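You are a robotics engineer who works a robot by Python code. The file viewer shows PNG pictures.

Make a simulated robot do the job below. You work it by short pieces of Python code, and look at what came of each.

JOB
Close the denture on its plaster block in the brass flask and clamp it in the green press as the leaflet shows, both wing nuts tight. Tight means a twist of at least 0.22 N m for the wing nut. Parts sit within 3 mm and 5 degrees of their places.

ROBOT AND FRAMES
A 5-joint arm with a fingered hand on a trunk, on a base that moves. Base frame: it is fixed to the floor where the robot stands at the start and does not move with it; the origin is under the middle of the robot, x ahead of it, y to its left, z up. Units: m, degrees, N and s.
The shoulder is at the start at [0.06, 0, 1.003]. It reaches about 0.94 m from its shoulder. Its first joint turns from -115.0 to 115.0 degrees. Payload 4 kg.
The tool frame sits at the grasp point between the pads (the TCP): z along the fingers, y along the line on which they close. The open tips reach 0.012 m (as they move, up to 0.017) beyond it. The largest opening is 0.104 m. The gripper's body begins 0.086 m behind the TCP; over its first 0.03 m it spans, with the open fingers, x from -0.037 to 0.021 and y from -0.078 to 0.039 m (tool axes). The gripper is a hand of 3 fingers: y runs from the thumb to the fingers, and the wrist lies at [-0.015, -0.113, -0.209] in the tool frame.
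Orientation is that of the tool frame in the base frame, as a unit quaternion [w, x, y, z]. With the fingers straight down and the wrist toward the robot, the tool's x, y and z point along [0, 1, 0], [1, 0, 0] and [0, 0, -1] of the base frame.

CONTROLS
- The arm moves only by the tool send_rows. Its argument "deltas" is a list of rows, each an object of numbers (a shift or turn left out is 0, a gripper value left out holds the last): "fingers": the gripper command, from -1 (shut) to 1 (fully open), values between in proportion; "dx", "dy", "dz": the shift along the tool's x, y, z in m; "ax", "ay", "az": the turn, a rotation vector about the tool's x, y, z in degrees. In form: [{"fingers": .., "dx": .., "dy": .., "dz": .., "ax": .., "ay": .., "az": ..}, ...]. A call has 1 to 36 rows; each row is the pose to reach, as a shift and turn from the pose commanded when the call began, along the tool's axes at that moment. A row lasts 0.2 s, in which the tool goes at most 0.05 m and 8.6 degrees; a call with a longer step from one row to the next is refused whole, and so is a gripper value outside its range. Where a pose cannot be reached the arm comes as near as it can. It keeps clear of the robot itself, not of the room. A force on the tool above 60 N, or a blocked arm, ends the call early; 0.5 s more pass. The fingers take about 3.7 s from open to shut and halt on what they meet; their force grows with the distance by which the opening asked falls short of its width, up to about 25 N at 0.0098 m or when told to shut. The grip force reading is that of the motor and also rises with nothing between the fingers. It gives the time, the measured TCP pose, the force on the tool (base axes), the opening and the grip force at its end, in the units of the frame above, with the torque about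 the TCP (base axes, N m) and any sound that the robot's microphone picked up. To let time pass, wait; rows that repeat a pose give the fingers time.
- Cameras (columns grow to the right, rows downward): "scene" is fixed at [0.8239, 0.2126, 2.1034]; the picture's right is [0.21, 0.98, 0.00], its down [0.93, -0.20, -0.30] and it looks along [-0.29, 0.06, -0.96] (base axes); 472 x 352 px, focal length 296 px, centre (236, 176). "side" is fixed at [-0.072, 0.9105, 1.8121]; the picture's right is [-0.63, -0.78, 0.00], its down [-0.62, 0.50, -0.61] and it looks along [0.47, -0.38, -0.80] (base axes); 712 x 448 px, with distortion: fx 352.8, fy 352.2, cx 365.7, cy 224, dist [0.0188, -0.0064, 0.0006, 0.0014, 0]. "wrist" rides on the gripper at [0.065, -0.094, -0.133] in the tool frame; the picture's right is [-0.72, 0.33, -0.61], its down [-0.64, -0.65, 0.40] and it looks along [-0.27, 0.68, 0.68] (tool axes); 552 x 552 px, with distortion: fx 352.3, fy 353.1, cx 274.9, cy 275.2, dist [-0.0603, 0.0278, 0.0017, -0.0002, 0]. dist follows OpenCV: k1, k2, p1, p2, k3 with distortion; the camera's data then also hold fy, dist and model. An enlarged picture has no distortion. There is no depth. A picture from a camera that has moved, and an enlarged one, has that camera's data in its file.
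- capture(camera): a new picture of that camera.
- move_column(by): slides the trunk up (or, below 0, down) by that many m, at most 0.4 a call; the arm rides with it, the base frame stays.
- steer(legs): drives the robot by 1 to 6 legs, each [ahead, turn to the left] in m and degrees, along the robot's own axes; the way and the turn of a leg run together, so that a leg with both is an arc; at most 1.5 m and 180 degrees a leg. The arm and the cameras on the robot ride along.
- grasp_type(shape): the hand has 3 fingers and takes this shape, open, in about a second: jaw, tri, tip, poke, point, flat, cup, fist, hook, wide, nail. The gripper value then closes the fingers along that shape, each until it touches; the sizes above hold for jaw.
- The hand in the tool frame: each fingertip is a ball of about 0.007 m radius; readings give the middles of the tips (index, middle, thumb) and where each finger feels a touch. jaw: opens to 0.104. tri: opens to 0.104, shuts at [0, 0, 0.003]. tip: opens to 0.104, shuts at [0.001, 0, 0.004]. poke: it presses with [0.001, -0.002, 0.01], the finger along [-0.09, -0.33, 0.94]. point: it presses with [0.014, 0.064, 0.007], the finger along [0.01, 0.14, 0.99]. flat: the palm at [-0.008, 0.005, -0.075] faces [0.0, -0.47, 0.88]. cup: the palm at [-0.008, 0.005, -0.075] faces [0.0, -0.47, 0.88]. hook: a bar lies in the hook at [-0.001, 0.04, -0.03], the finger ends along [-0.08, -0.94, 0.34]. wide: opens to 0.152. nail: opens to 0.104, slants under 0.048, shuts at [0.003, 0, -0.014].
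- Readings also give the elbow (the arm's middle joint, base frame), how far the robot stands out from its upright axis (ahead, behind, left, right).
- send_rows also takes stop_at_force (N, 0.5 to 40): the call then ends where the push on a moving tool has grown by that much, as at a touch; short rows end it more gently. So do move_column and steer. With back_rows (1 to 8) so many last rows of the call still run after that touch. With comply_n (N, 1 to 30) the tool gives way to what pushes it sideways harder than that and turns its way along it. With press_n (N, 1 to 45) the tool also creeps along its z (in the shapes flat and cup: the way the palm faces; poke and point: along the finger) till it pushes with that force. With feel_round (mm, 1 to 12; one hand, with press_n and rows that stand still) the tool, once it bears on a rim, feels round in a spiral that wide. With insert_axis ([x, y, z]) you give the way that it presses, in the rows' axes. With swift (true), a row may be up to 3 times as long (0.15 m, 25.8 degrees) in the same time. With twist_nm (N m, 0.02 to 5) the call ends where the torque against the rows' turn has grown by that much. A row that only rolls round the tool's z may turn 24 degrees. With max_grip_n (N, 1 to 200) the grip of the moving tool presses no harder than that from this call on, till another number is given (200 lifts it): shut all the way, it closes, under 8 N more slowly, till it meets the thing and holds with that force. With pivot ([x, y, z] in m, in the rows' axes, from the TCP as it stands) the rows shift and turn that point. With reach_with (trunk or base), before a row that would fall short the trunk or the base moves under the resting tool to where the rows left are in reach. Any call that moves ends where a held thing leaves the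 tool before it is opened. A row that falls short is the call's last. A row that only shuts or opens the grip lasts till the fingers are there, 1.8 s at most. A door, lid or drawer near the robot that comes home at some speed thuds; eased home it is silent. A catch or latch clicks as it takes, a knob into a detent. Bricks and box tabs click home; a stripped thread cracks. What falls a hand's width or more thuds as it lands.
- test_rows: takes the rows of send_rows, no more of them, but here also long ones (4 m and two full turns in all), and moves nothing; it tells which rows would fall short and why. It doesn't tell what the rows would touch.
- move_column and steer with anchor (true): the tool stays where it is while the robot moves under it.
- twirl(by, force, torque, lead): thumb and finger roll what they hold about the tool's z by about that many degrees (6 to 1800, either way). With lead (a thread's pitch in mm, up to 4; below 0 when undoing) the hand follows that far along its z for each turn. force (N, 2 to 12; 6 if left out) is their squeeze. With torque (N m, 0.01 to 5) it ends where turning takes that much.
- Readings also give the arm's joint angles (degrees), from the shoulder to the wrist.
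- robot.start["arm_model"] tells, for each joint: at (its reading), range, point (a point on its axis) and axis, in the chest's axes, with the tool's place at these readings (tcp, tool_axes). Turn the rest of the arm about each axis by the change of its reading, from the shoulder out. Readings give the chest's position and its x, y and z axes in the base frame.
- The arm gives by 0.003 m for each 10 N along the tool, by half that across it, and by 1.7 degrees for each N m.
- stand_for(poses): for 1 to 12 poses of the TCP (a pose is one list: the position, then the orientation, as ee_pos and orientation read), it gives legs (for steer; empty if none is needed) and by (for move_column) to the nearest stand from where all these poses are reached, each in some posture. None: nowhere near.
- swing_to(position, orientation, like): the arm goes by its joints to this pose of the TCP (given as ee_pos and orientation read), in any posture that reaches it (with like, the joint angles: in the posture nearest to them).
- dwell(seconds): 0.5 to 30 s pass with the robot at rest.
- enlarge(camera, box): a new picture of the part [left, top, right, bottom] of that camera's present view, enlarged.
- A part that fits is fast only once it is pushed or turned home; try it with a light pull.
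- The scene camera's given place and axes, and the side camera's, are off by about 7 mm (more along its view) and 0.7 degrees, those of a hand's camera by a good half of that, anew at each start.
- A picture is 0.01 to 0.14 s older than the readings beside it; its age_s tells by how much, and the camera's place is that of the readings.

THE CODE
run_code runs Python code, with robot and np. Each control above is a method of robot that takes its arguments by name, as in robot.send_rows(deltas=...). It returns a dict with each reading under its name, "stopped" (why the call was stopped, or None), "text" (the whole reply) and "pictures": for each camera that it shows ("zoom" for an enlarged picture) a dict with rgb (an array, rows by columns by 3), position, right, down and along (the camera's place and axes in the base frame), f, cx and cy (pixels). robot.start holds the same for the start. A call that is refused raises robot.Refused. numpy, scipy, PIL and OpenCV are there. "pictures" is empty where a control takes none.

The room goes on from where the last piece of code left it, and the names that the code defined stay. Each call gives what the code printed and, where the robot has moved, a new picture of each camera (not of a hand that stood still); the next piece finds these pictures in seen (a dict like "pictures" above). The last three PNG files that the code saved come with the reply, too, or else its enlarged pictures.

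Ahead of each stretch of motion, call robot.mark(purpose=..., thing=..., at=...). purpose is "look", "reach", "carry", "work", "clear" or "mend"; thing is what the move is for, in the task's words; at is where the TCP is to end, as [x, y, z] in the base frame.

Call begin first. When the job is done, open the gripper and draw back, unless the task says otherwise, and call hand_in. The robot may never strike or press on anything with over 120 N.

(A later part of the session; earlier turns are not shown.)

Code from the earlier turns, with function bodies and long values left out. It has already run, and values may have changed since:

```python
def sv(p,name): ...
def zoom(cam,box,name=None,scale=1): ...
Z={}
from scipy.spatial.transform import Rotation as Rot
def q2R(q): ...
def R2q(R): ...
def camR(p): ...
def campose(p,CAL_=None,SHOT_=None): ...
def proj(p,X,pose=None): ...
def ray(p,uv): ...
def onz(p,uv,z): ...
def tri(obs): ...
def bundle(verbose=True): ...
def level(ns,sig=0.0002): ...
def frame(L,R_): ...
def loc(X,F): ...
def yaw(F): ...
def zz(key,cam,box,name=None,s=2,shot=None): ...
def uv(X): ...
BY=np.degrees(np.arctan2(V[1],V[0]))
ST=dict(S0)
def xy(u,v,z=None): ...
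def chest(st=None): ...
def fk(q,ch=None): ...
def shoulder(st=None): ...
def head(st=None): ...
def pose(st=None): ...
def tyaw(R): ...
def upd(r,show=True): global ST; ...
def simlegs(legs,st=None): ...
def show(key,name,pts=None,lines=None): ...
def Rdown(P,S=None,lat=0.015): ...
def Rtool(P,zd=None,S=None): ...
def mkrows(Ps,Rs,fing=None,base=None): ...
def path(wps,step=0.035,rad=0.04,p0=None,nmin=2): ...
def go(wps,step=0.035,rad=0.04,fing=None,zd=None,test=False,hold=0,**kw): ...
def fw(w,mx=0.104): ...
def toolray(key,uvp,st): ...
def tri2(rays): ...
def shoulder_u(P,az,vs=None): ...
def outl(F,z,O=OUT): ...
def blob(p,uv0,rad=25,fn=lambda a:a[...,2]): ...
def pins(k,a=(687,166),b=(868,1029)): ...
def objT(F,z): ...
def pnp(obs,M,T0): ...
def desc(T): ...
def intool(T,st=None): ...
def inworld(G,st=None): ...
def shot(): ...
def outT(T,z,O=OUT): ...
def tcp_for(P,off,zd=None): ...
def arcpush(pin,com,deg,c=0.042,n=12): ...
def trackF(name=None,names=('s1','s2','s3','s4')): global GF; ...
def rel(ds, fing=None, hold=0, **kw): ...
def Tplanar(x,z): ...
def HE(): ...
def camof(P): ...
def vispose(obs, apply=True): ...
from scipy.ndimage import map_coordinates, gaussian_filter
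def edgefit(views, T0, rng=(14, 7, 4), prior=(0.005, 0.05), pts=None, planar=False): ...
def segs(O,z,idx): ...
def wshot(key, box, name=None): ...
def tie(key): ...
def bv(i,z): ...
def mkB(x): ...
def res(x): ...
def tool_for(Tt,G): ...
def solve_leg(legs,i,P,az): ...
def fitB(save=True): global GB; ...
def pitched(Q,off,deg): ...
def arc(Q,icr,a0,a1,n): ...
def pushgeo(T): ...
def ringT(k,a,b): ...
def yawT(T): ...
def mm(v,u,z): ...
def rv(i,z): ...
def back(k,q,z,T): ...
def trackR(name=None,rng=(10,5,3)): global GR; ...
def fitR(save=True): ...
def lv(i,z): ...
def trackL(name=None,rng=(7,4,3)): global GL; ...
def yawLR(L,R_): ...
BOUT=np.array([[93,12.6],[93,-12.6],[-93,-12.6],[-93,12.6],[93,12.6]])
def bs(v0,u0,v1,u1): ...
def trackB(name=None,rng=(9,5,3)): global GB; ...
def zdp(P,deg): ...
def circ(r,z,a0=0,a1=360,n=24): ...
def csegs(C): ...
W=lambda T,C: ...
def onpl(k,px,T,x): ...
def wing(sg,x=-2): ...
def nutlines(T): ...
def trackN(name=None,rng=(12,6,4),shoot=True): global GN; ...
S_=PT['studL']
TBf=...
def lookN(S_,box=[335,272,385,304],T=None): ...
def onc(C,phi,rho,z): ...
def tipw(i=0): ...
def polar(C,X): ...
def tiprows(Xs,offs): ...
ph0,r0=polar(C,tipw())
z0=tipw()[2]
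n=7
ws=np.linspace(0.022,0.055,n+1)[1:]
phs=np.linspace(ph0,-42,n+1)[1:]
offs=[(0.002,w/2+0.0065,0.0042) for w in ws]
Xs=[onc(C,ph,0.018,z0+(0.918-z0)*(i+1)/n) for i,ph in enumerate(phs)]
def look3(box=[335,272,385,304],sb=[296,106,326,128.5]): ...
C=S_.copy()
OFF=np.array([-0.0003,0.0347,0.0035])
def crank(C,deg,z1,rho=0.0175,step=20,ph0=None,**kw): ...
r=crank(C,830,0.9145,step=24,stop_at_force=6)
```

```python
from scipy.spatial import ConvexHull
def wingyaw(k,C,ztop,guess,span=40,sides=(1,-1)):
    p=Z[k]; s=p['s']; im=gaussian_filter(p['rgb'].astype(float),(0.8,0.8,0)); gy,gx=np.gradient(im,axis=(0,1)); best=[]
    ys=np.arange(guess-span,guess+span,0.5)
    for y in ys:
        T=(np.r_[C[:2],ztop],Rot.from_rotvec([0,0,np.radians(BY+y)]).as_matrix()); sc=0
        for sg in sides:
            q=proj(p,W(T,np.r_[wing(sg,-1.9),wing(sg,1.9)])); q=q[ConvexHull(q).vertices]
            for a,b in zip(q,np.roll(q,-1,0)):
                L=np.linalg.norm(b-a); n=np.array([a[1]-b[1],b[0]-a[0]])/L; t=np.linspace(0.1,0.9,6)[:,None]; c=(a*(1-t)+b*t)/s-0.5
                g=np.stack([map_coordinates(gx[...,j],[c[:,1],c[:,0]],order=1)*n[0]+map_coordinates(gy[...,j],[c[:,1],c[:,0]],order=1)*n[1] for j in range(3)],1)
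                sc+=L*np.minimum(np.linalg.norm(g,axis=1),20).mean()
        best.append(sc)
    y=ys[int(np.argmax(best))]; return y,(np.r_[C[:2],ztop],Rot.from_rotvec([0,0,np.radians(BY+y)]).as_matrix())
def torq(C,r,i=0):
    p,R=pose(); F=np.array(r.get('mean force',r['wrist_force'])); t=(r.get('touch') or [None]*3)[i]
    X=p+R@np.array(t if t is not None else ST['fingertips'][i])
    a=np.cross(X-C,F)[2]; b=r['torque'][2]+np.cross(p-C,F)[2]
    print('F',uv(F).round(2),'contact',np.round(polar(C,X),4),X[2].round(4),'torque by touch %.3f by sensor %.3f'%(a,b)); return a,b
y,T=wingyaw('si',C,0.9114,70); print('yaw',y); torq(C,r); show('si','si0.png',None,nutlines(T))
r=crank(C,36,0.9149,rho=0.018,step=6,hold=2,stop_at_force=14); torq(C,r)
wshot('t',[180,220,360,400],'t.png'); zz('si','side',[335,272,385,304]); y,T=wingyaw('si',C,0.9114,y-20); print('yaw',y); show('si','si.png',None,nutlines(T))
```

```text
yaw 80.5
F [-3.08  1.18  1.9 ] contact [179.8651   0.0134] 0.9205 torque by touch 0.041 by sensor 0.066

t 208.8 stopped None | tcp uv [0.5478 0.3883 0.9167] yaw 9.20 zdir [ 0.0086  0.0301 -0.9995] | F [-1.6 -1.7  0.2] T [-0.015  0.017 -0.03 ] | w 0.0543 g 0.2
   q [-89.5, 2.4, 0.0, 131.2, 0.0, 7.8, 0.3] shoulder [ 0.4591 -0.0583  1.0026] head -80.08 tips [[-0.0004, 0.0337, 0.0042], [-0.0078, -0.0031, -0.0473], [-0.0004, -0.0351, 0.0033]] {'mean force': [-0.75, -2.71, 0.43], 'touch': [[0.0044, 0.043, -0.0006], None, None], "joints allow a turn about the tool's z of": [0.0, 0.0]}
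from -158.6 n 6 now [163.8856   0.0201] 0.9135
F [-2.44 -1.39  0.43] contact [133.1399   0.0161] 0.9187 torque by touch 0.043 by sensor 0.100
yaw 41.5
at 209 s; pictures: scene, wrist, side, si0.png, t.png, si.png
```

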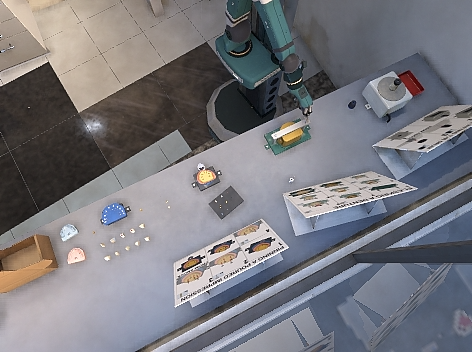

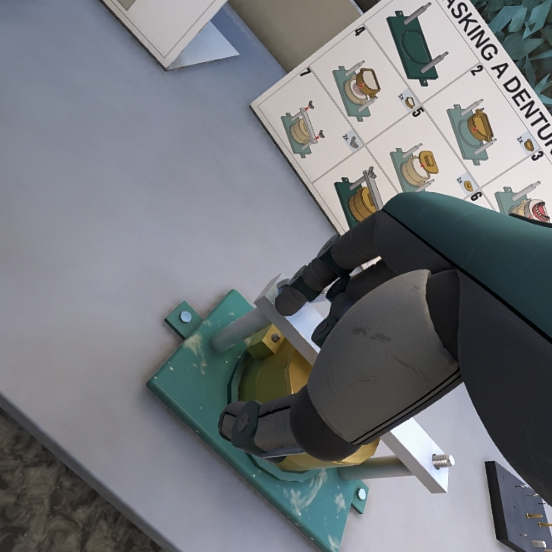

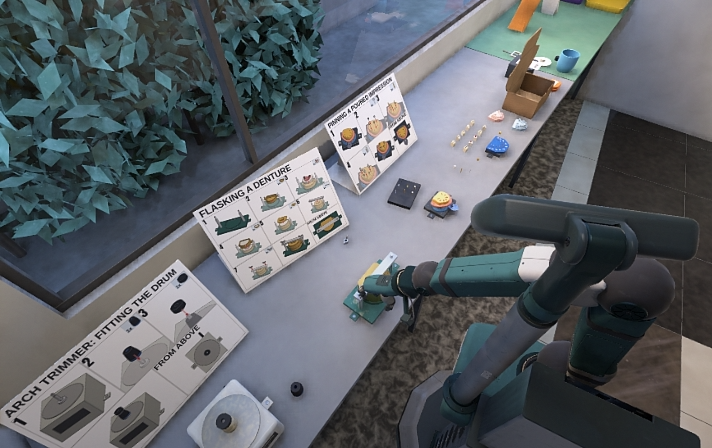

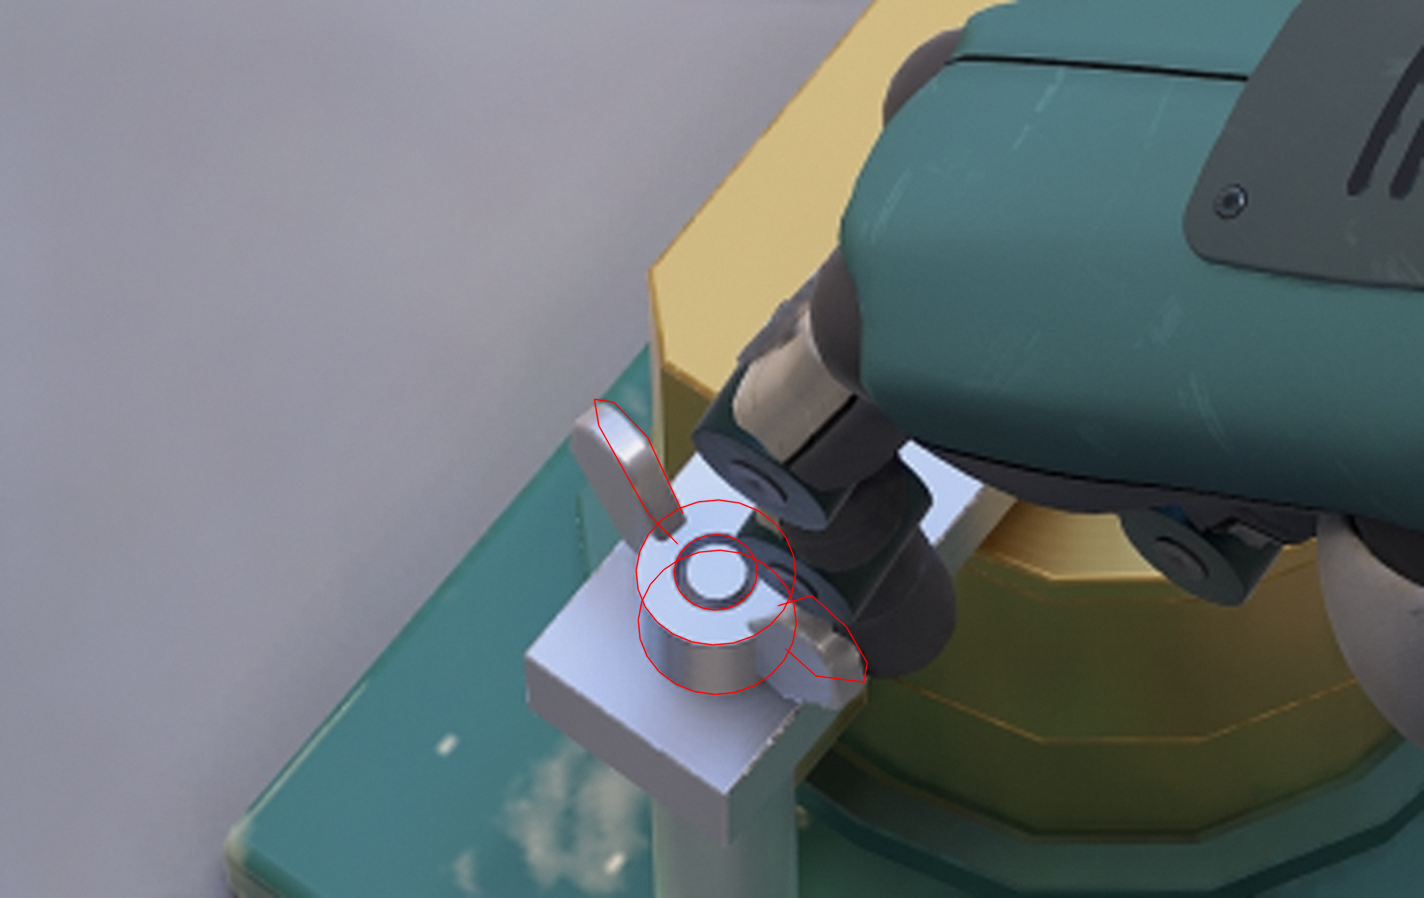

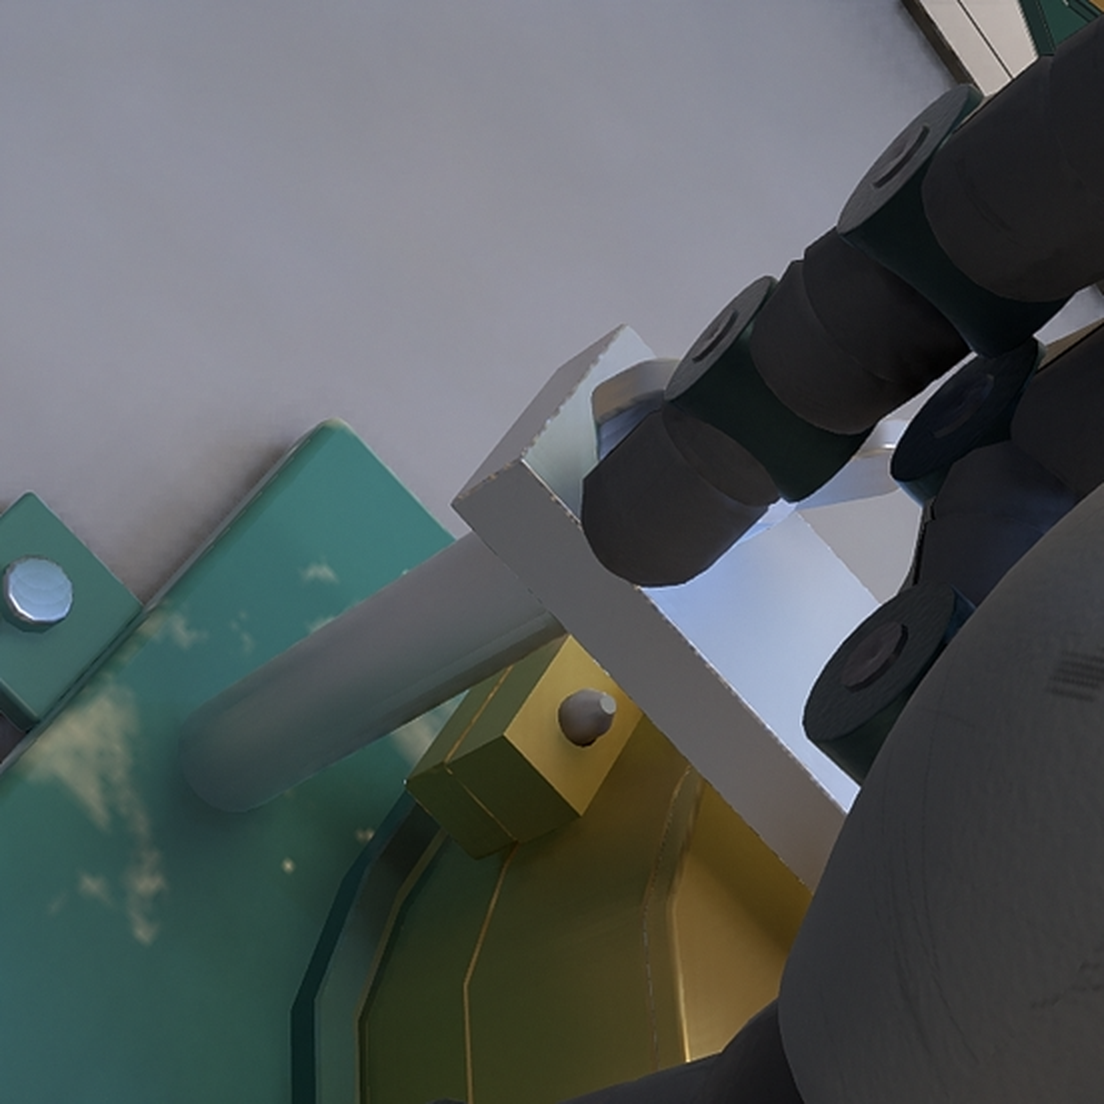

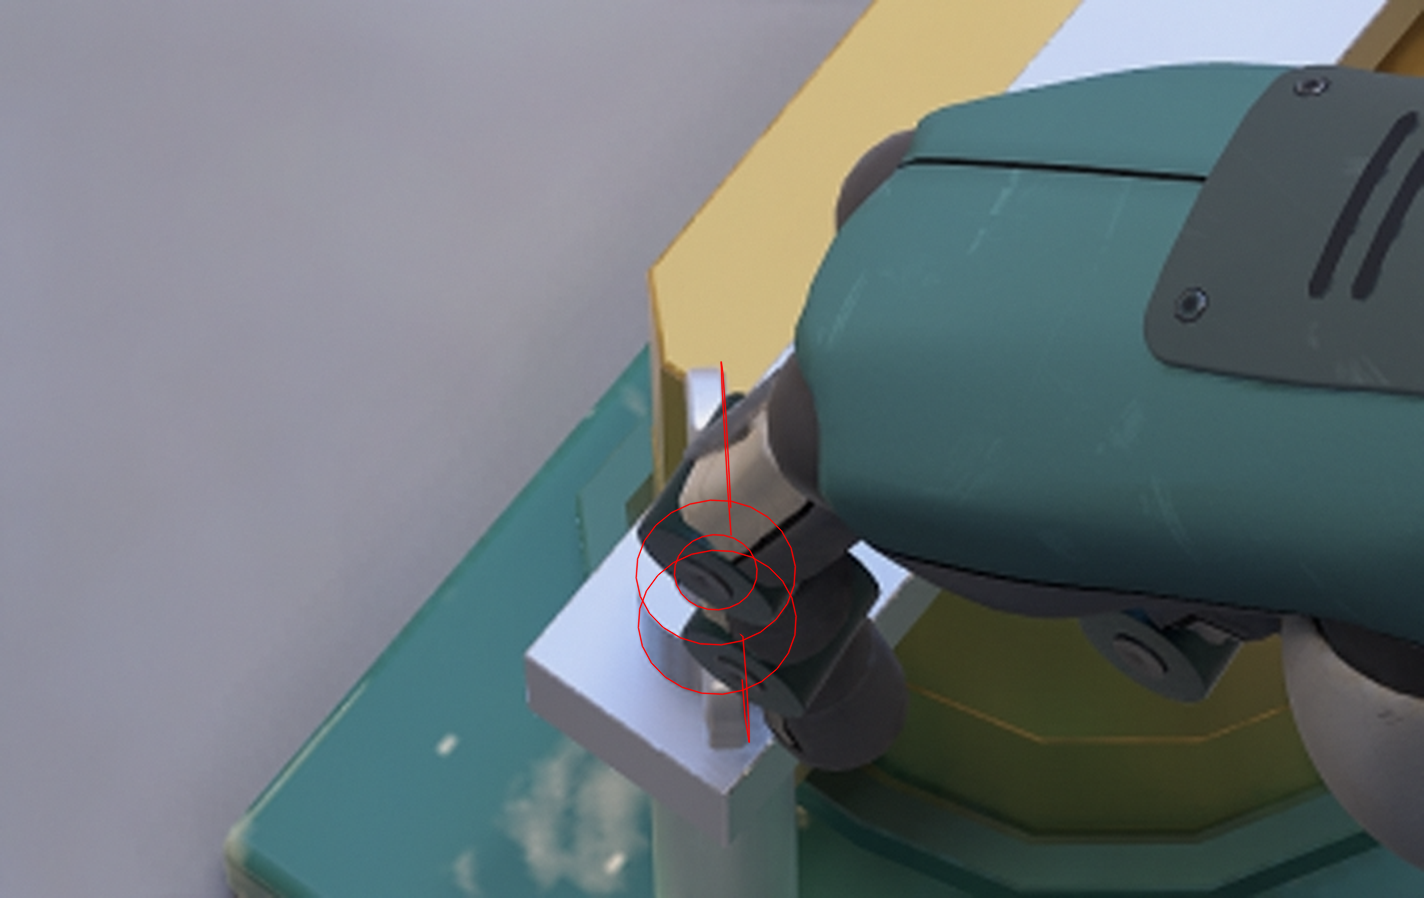

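```python
r=crank(C,200,0.9148,rho=0.0178,step=10,hold=2,stop_at_force=10); torq(C,r)
def after(C,box=[335,272,385,304],ztop=0.9112):
    global y
    wshot('t',[180,220,360,400],'t.png'); zz('si','side',box); y,T=wingyaw('si',C,ztop,polar(C,tipw())[0]-120,25); print('yaw',y); show('si','si.png',None,nutlines(T))
after(C)
```

```text
t 213.7 stopped None | tcp uv [0.5351 0.4196 0.9172] yaw 7.04 zdir [ 0.0041  0.0258 -0.9997] | F [ 1.8  1.3 -0.9] T [ 0.017 -0.027  0.06 ] | w 0.0556 g 0.0
   q [-87.3, 6.8, 0.0, 125.6, 0.0, 9.1, 0.1] shoulder [ 0.4594 -0.0578  1.0026] head -80.08 tips [[-0.0002, 0.0352, 0.0037], [-0.0078, -0.0031, -0.0473], [-0.0004, -0.0351, 0.0033]] {'mean force': [0.58, 2.38, 0.03], 'touch': [[-0.0027, 0.0296, 0.0039], None, None], "joints allow a turn about the tool's z of": [0.0, 0.0]}
from 162.4 n 20 now [-30.6777   0.0158] 0.9144
F [2.17 1.14 0.03] contact [-53.425   0.014] 0.9141 torque by touch 0.031 by sensor 0.027
yaw -148.1777185572883
at 214 s; pictures: scene, wrist, side, t.png, si.png
```

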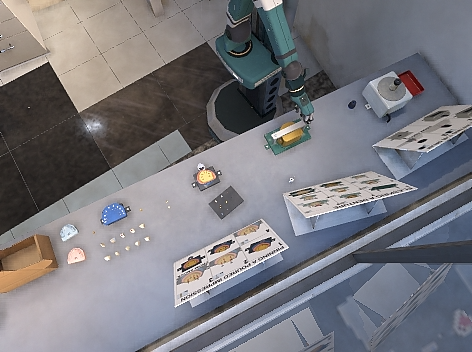

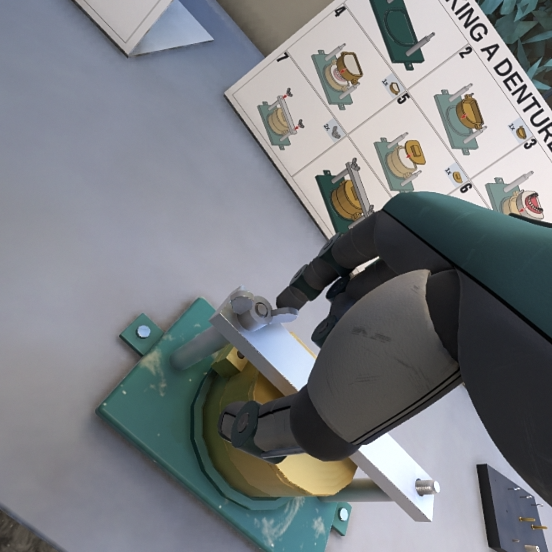

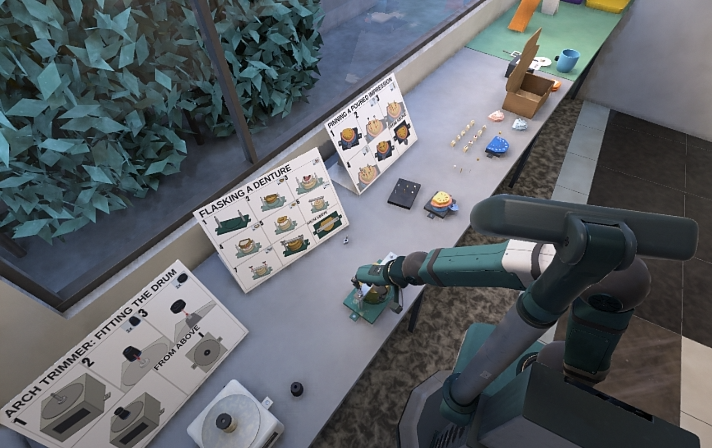

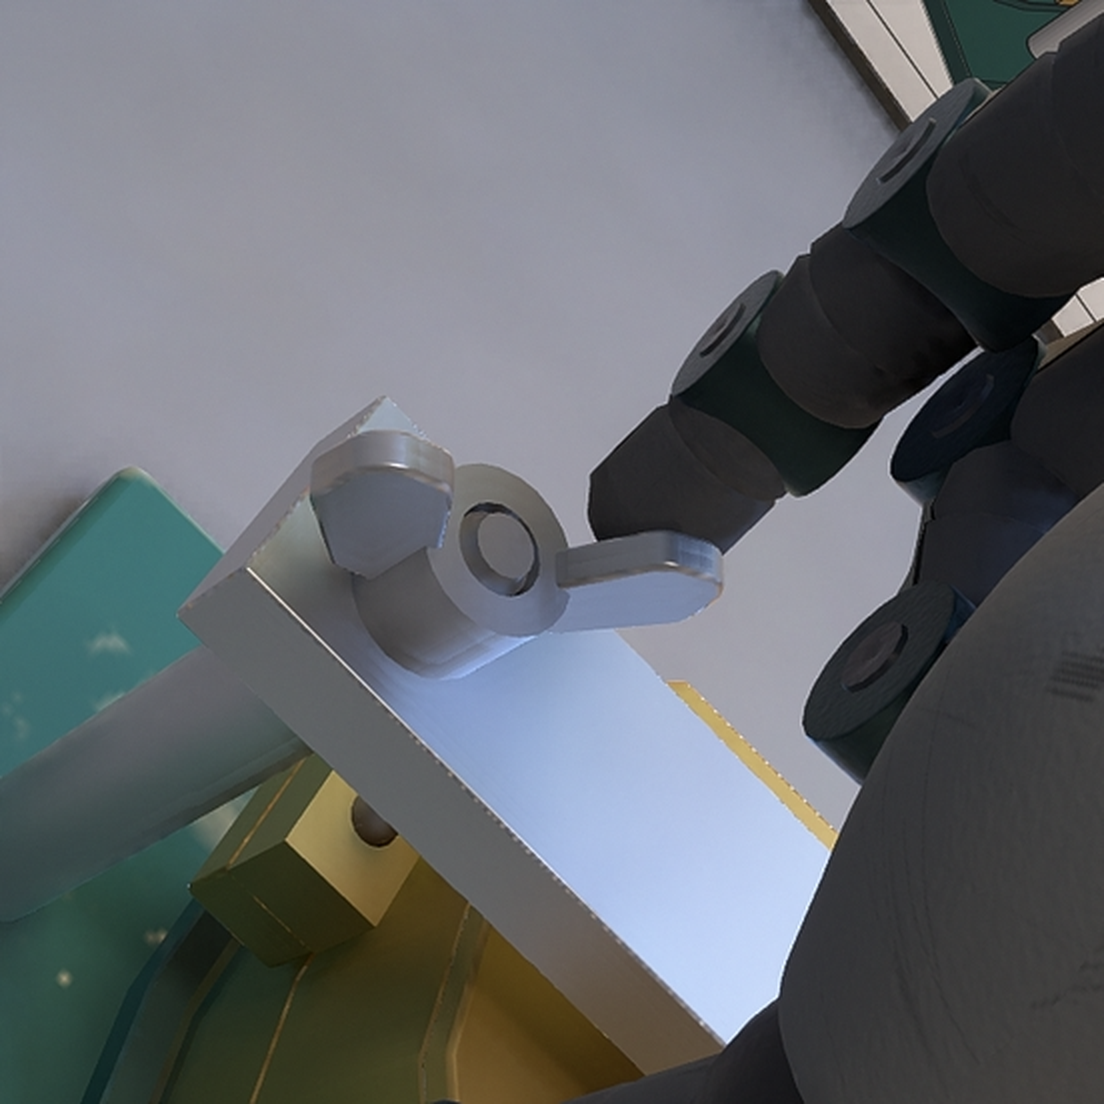

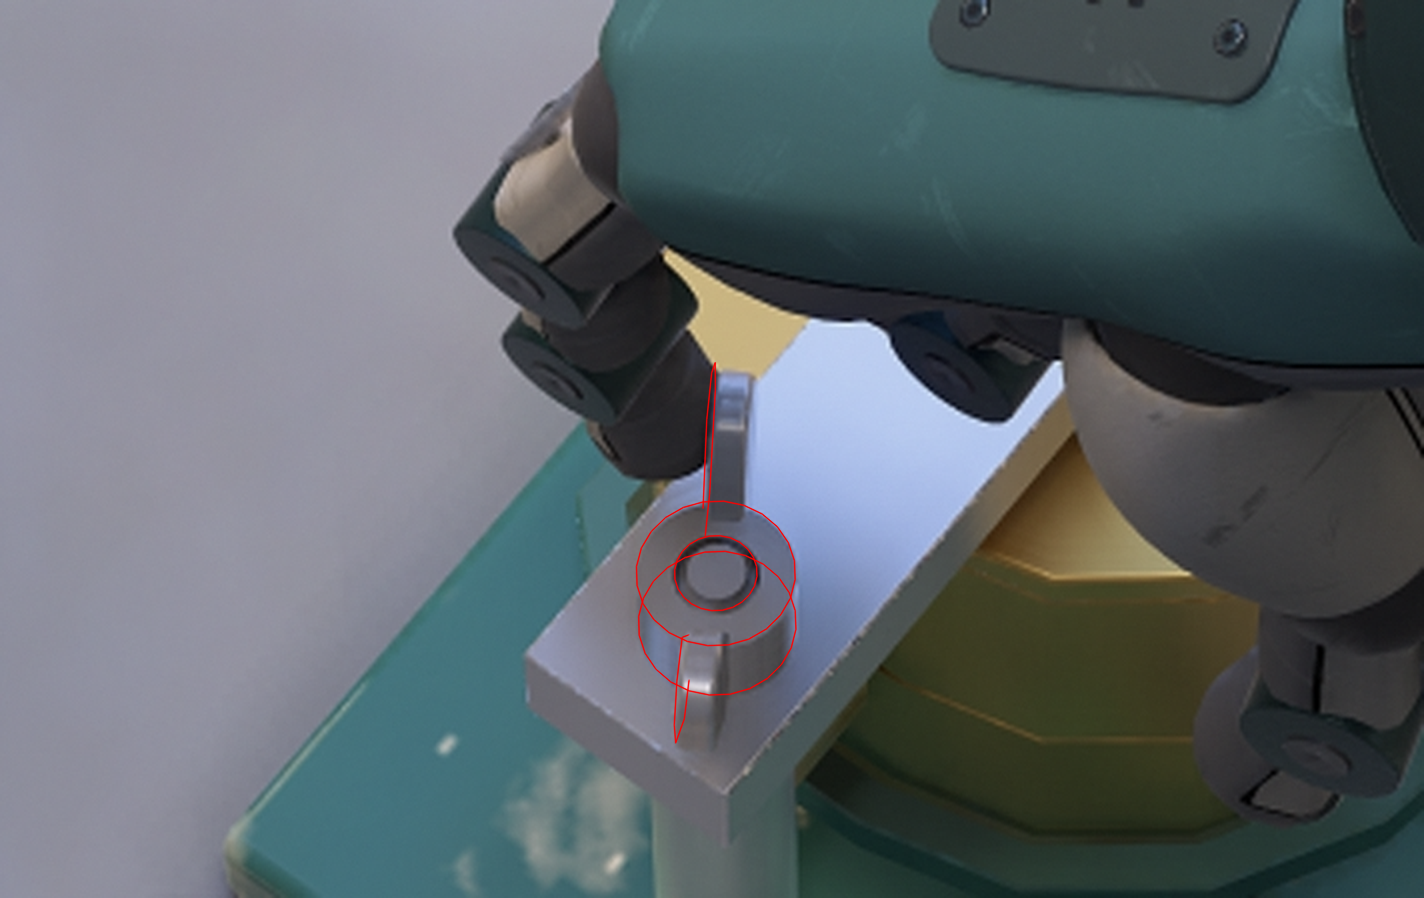

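```python
wshot('g',[225,280,285,340],'g.png'); wshot('g2',[400,465,450,515],'g2.png'); zz('sc','scene',[262,104,322,149],None,3); show('sc','sc.png',None,[outT(TBf,0,BOUT)])
```

```text
at 214 s; pictures: g.png, g2.png, sc.png
```

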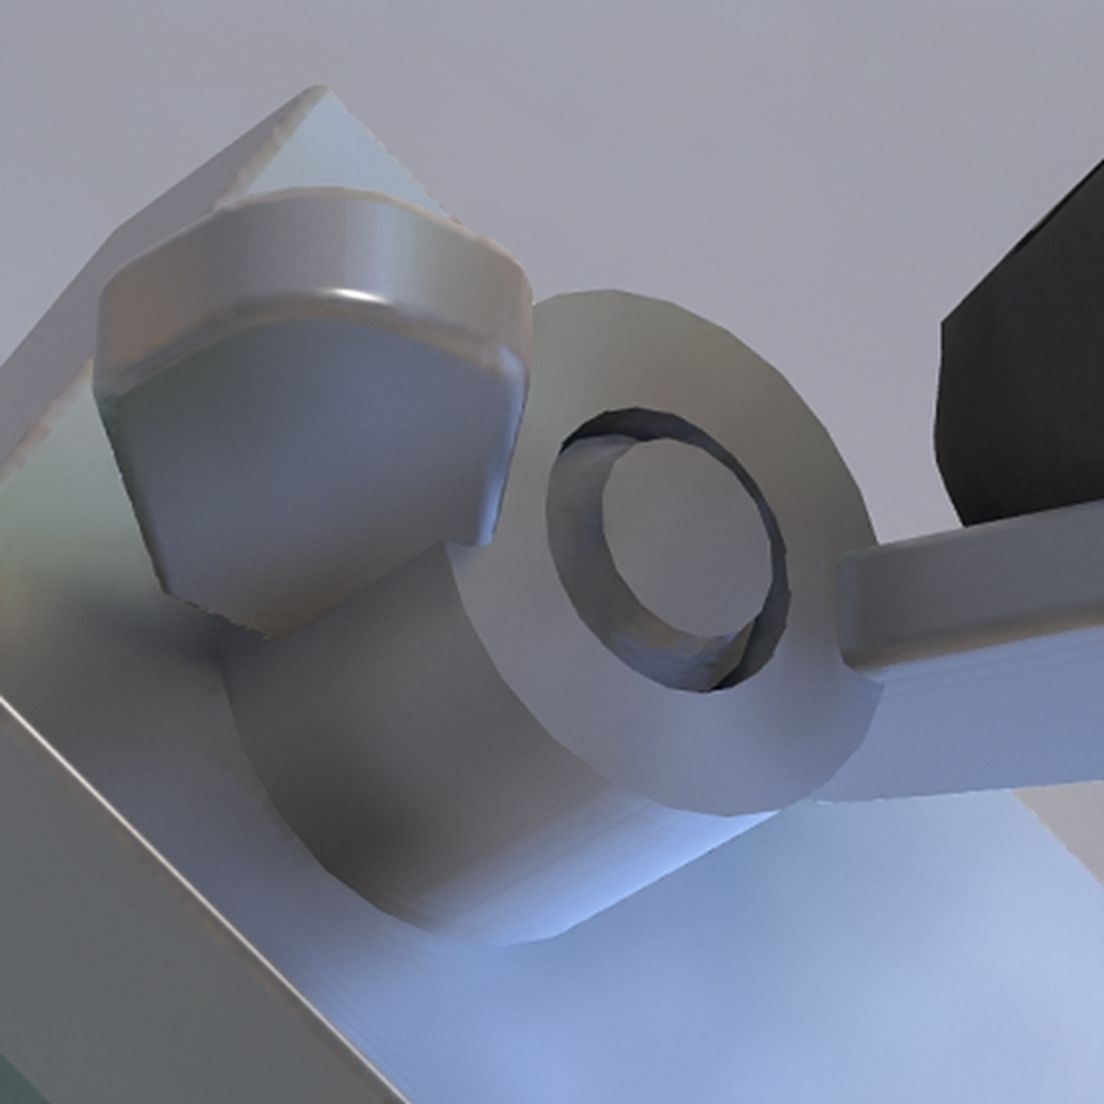

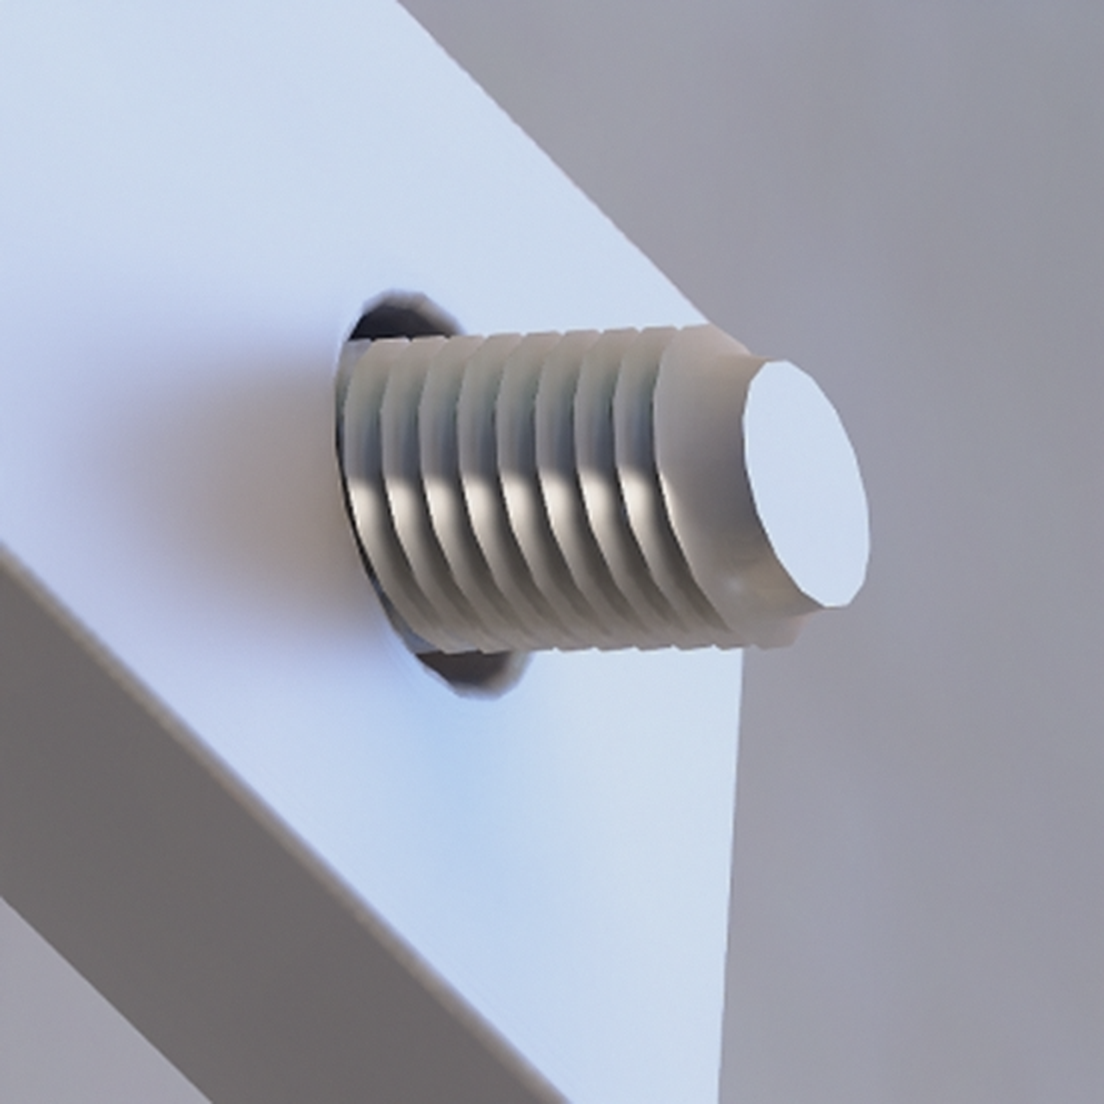

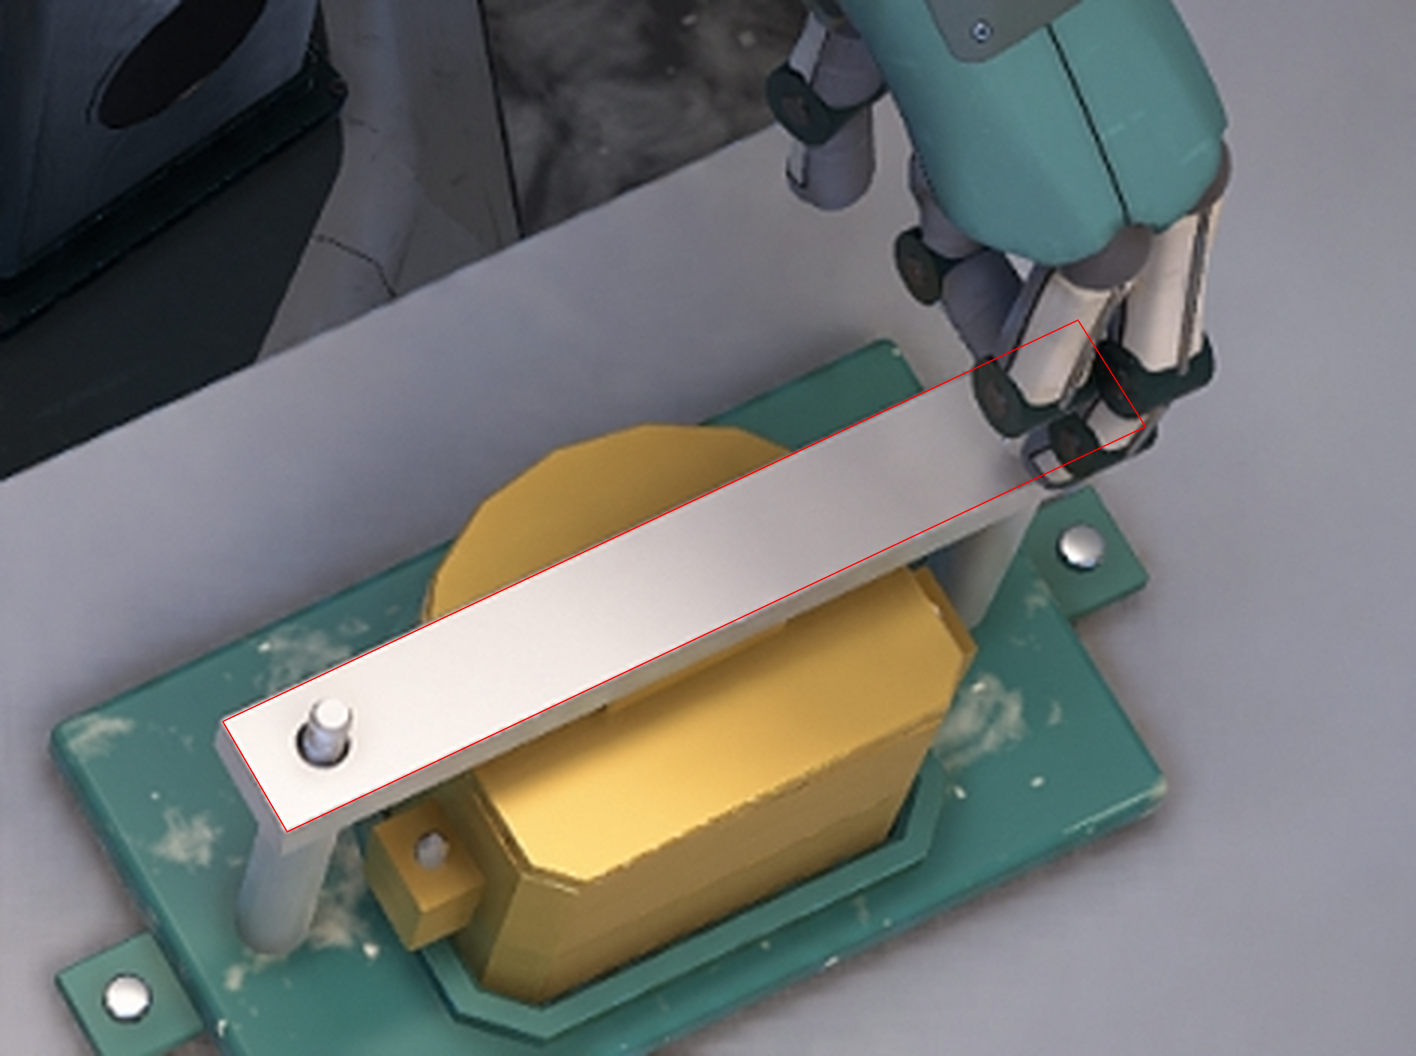

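```python
r=crank(C,130,0.9146,rho=0.018,step=8,hold=2,stop_at_force=10); torq(C,r); after(C,ztop=0.9106)
```

```text
t 218.0 stopped stopped in row 18: the force on the tool changed by as much as was asked; the commanded pose now lies on the row's line, as far along as the tool got | tcp uv [0.5287 0.3933 0.9163] yaw 6.79 zdir [ 0.0067  0.0288 -0.9996] | F [-4.4  5.4  0.4] T [-0.039 -0.01  -0.17 ] | w 0.055 g 0.0
   q [-87.1, 2.6, 0.0, 130.8, 0.0, 7.9, 0.3] shoulder [ 0.4573 -0.0581  1.0033] head -80.08 tips [[-0.0002, 0.0339, 0.0033], [-0.0078, -0.0031, -0.0473], [-0.0004, -0.0351, 0.0033]] {'touch': [[0.0038, 0.0333, 0.0019], None, None], "joints allow a turn about the tool's z of": [0.0, 0.0], 'stopped in row 18': "the force on the tool changed by as much as was asked; the commanded pose now lies on the row's line, as far along as the tool got"}
from -32.1 n 17 now [-133.4784    0.0203] 0.914
F [-4.45  5.38  0.4 ] contact [-144.2901    0.0186] 0.9154 torque by touch 0.125 by sensor 0.142
yaw -240.47836552980152
at 218 s; pictures: scene, wrist, side, t.png, si.png
```

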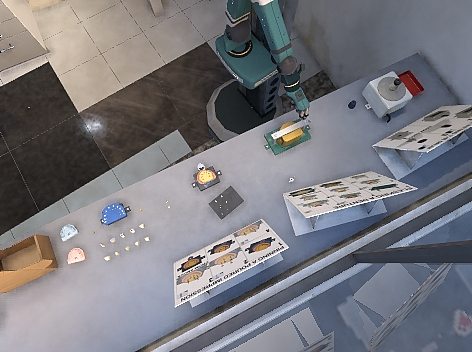

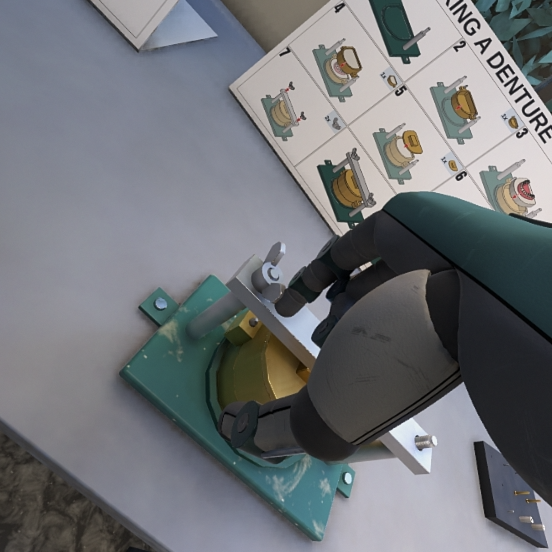

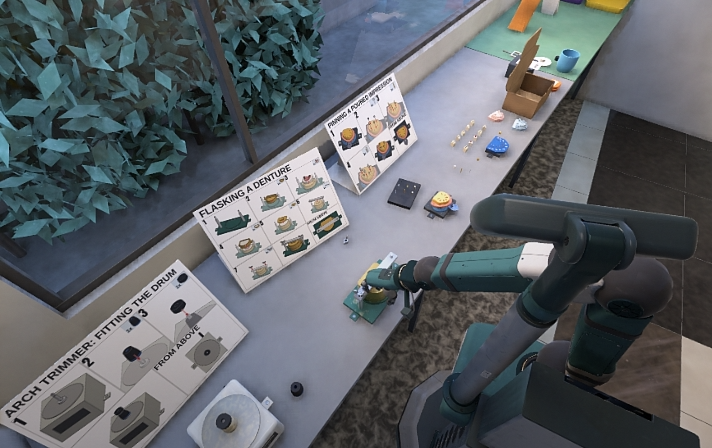

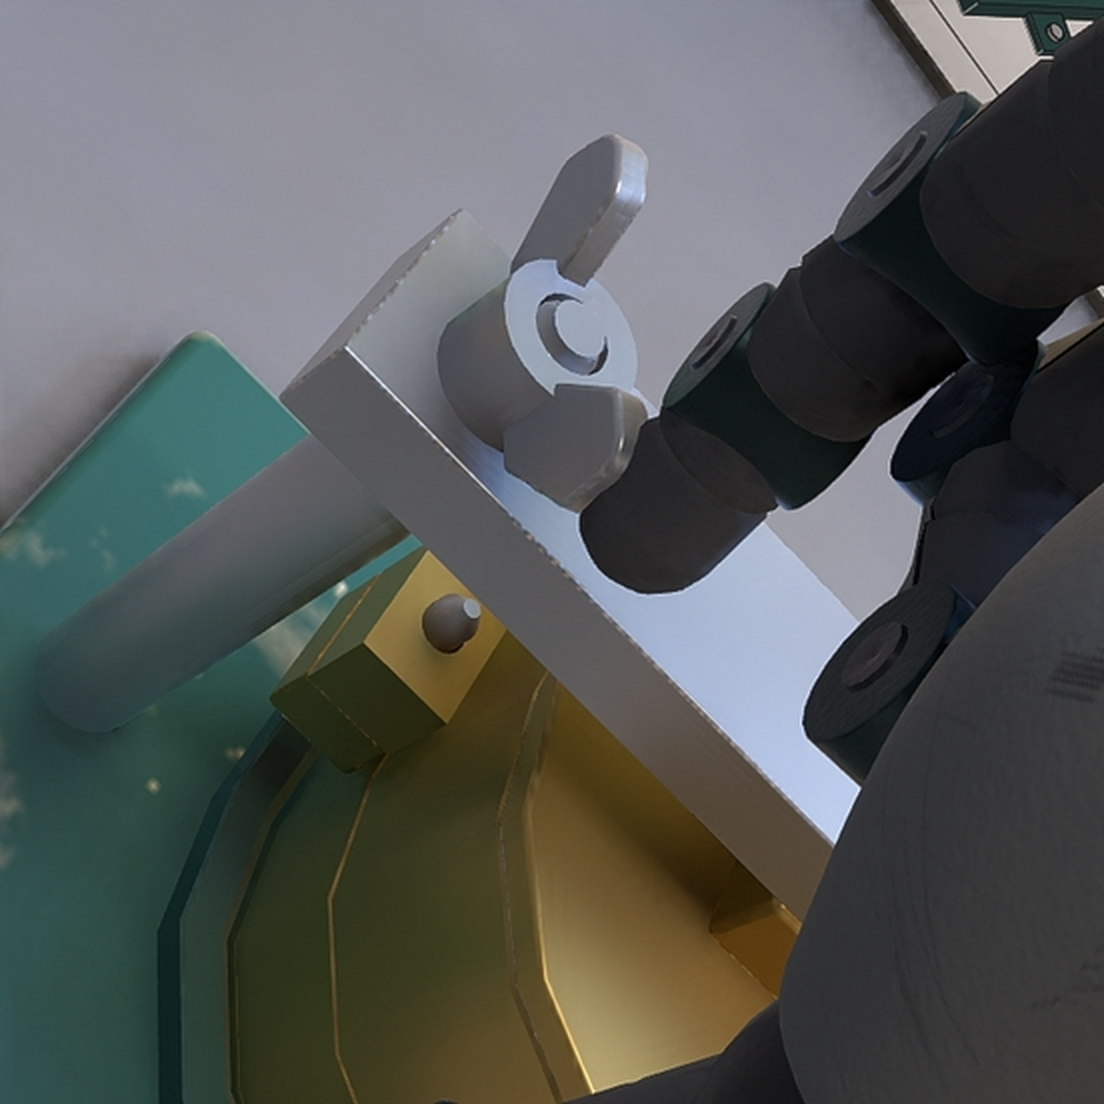

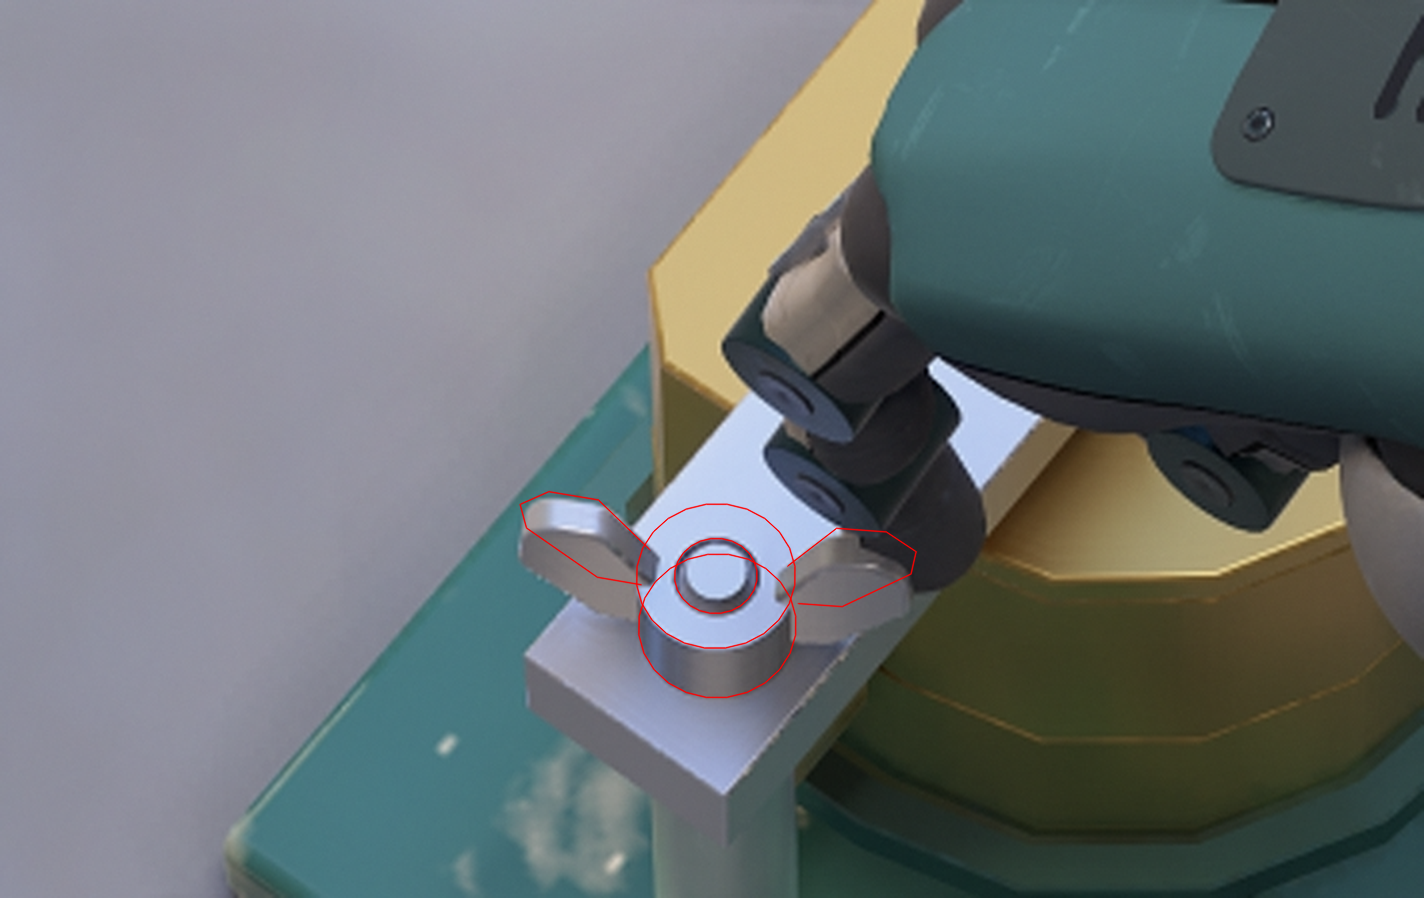

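```python
Xb=tri([(Z['si'],(928,533)),(Z['t'],(648,523))]); print('ball',polar(C,Xb),Xb[2], 'stud by wrist',uv(onz(Z['t'],(582,328),0.9115)-C))
r=crank(C,38,0.9146,rho=0.0168,step=5,hold=3,stop_at_force=16); torq(C,r); after(C,ztop=0.9104)
```

```text
ball (np.float64(-136.65024644814653), np.float64(0.021385828036930003)) 0.9151474950082193 stud by wrist [-0.0002  0.0003 -0.    ]
t 220.3 stopped None | tcp uv [0.5329 0.3895 0.9182] yaw 7.20 zdir [ 0.0114  0.0219 -0.9997] | F [-16.7   6.6  -1.7] T [ 0.024  0.027 -0.59 ] | w 0.0548 g 0.0
   q [-87.8, 2.4, 0.0, 131.1, 0.0, 7.9, 0.6] shoulder [ 0.4568 -0.0573  1.0024] head -80.10 tips [[-0.0005, 0.0351, 0.0037], [-0.0078, -0.0031, -0.0473], [-0.0004, -0.0351, 0.0033]] {'mean force': [9.08, -13.49, -1.1], 'touch': [[0.0033, 0.0349, 0.0008], None, None], "joints allow a turn about the tool's z of": [0.0, 0.0]}
from -131.8 n 8 now [-147.7469    0.0196] 0.9153
F [-15.3    5.51  -1.1 ] contact [-158.7084    0.0186] 0.9182 torque by touch 0.302 by sensor 0.278
yaw -253.24685721040208
at 220 s; pictures: scene, wrist, side, t.png, si.png
```

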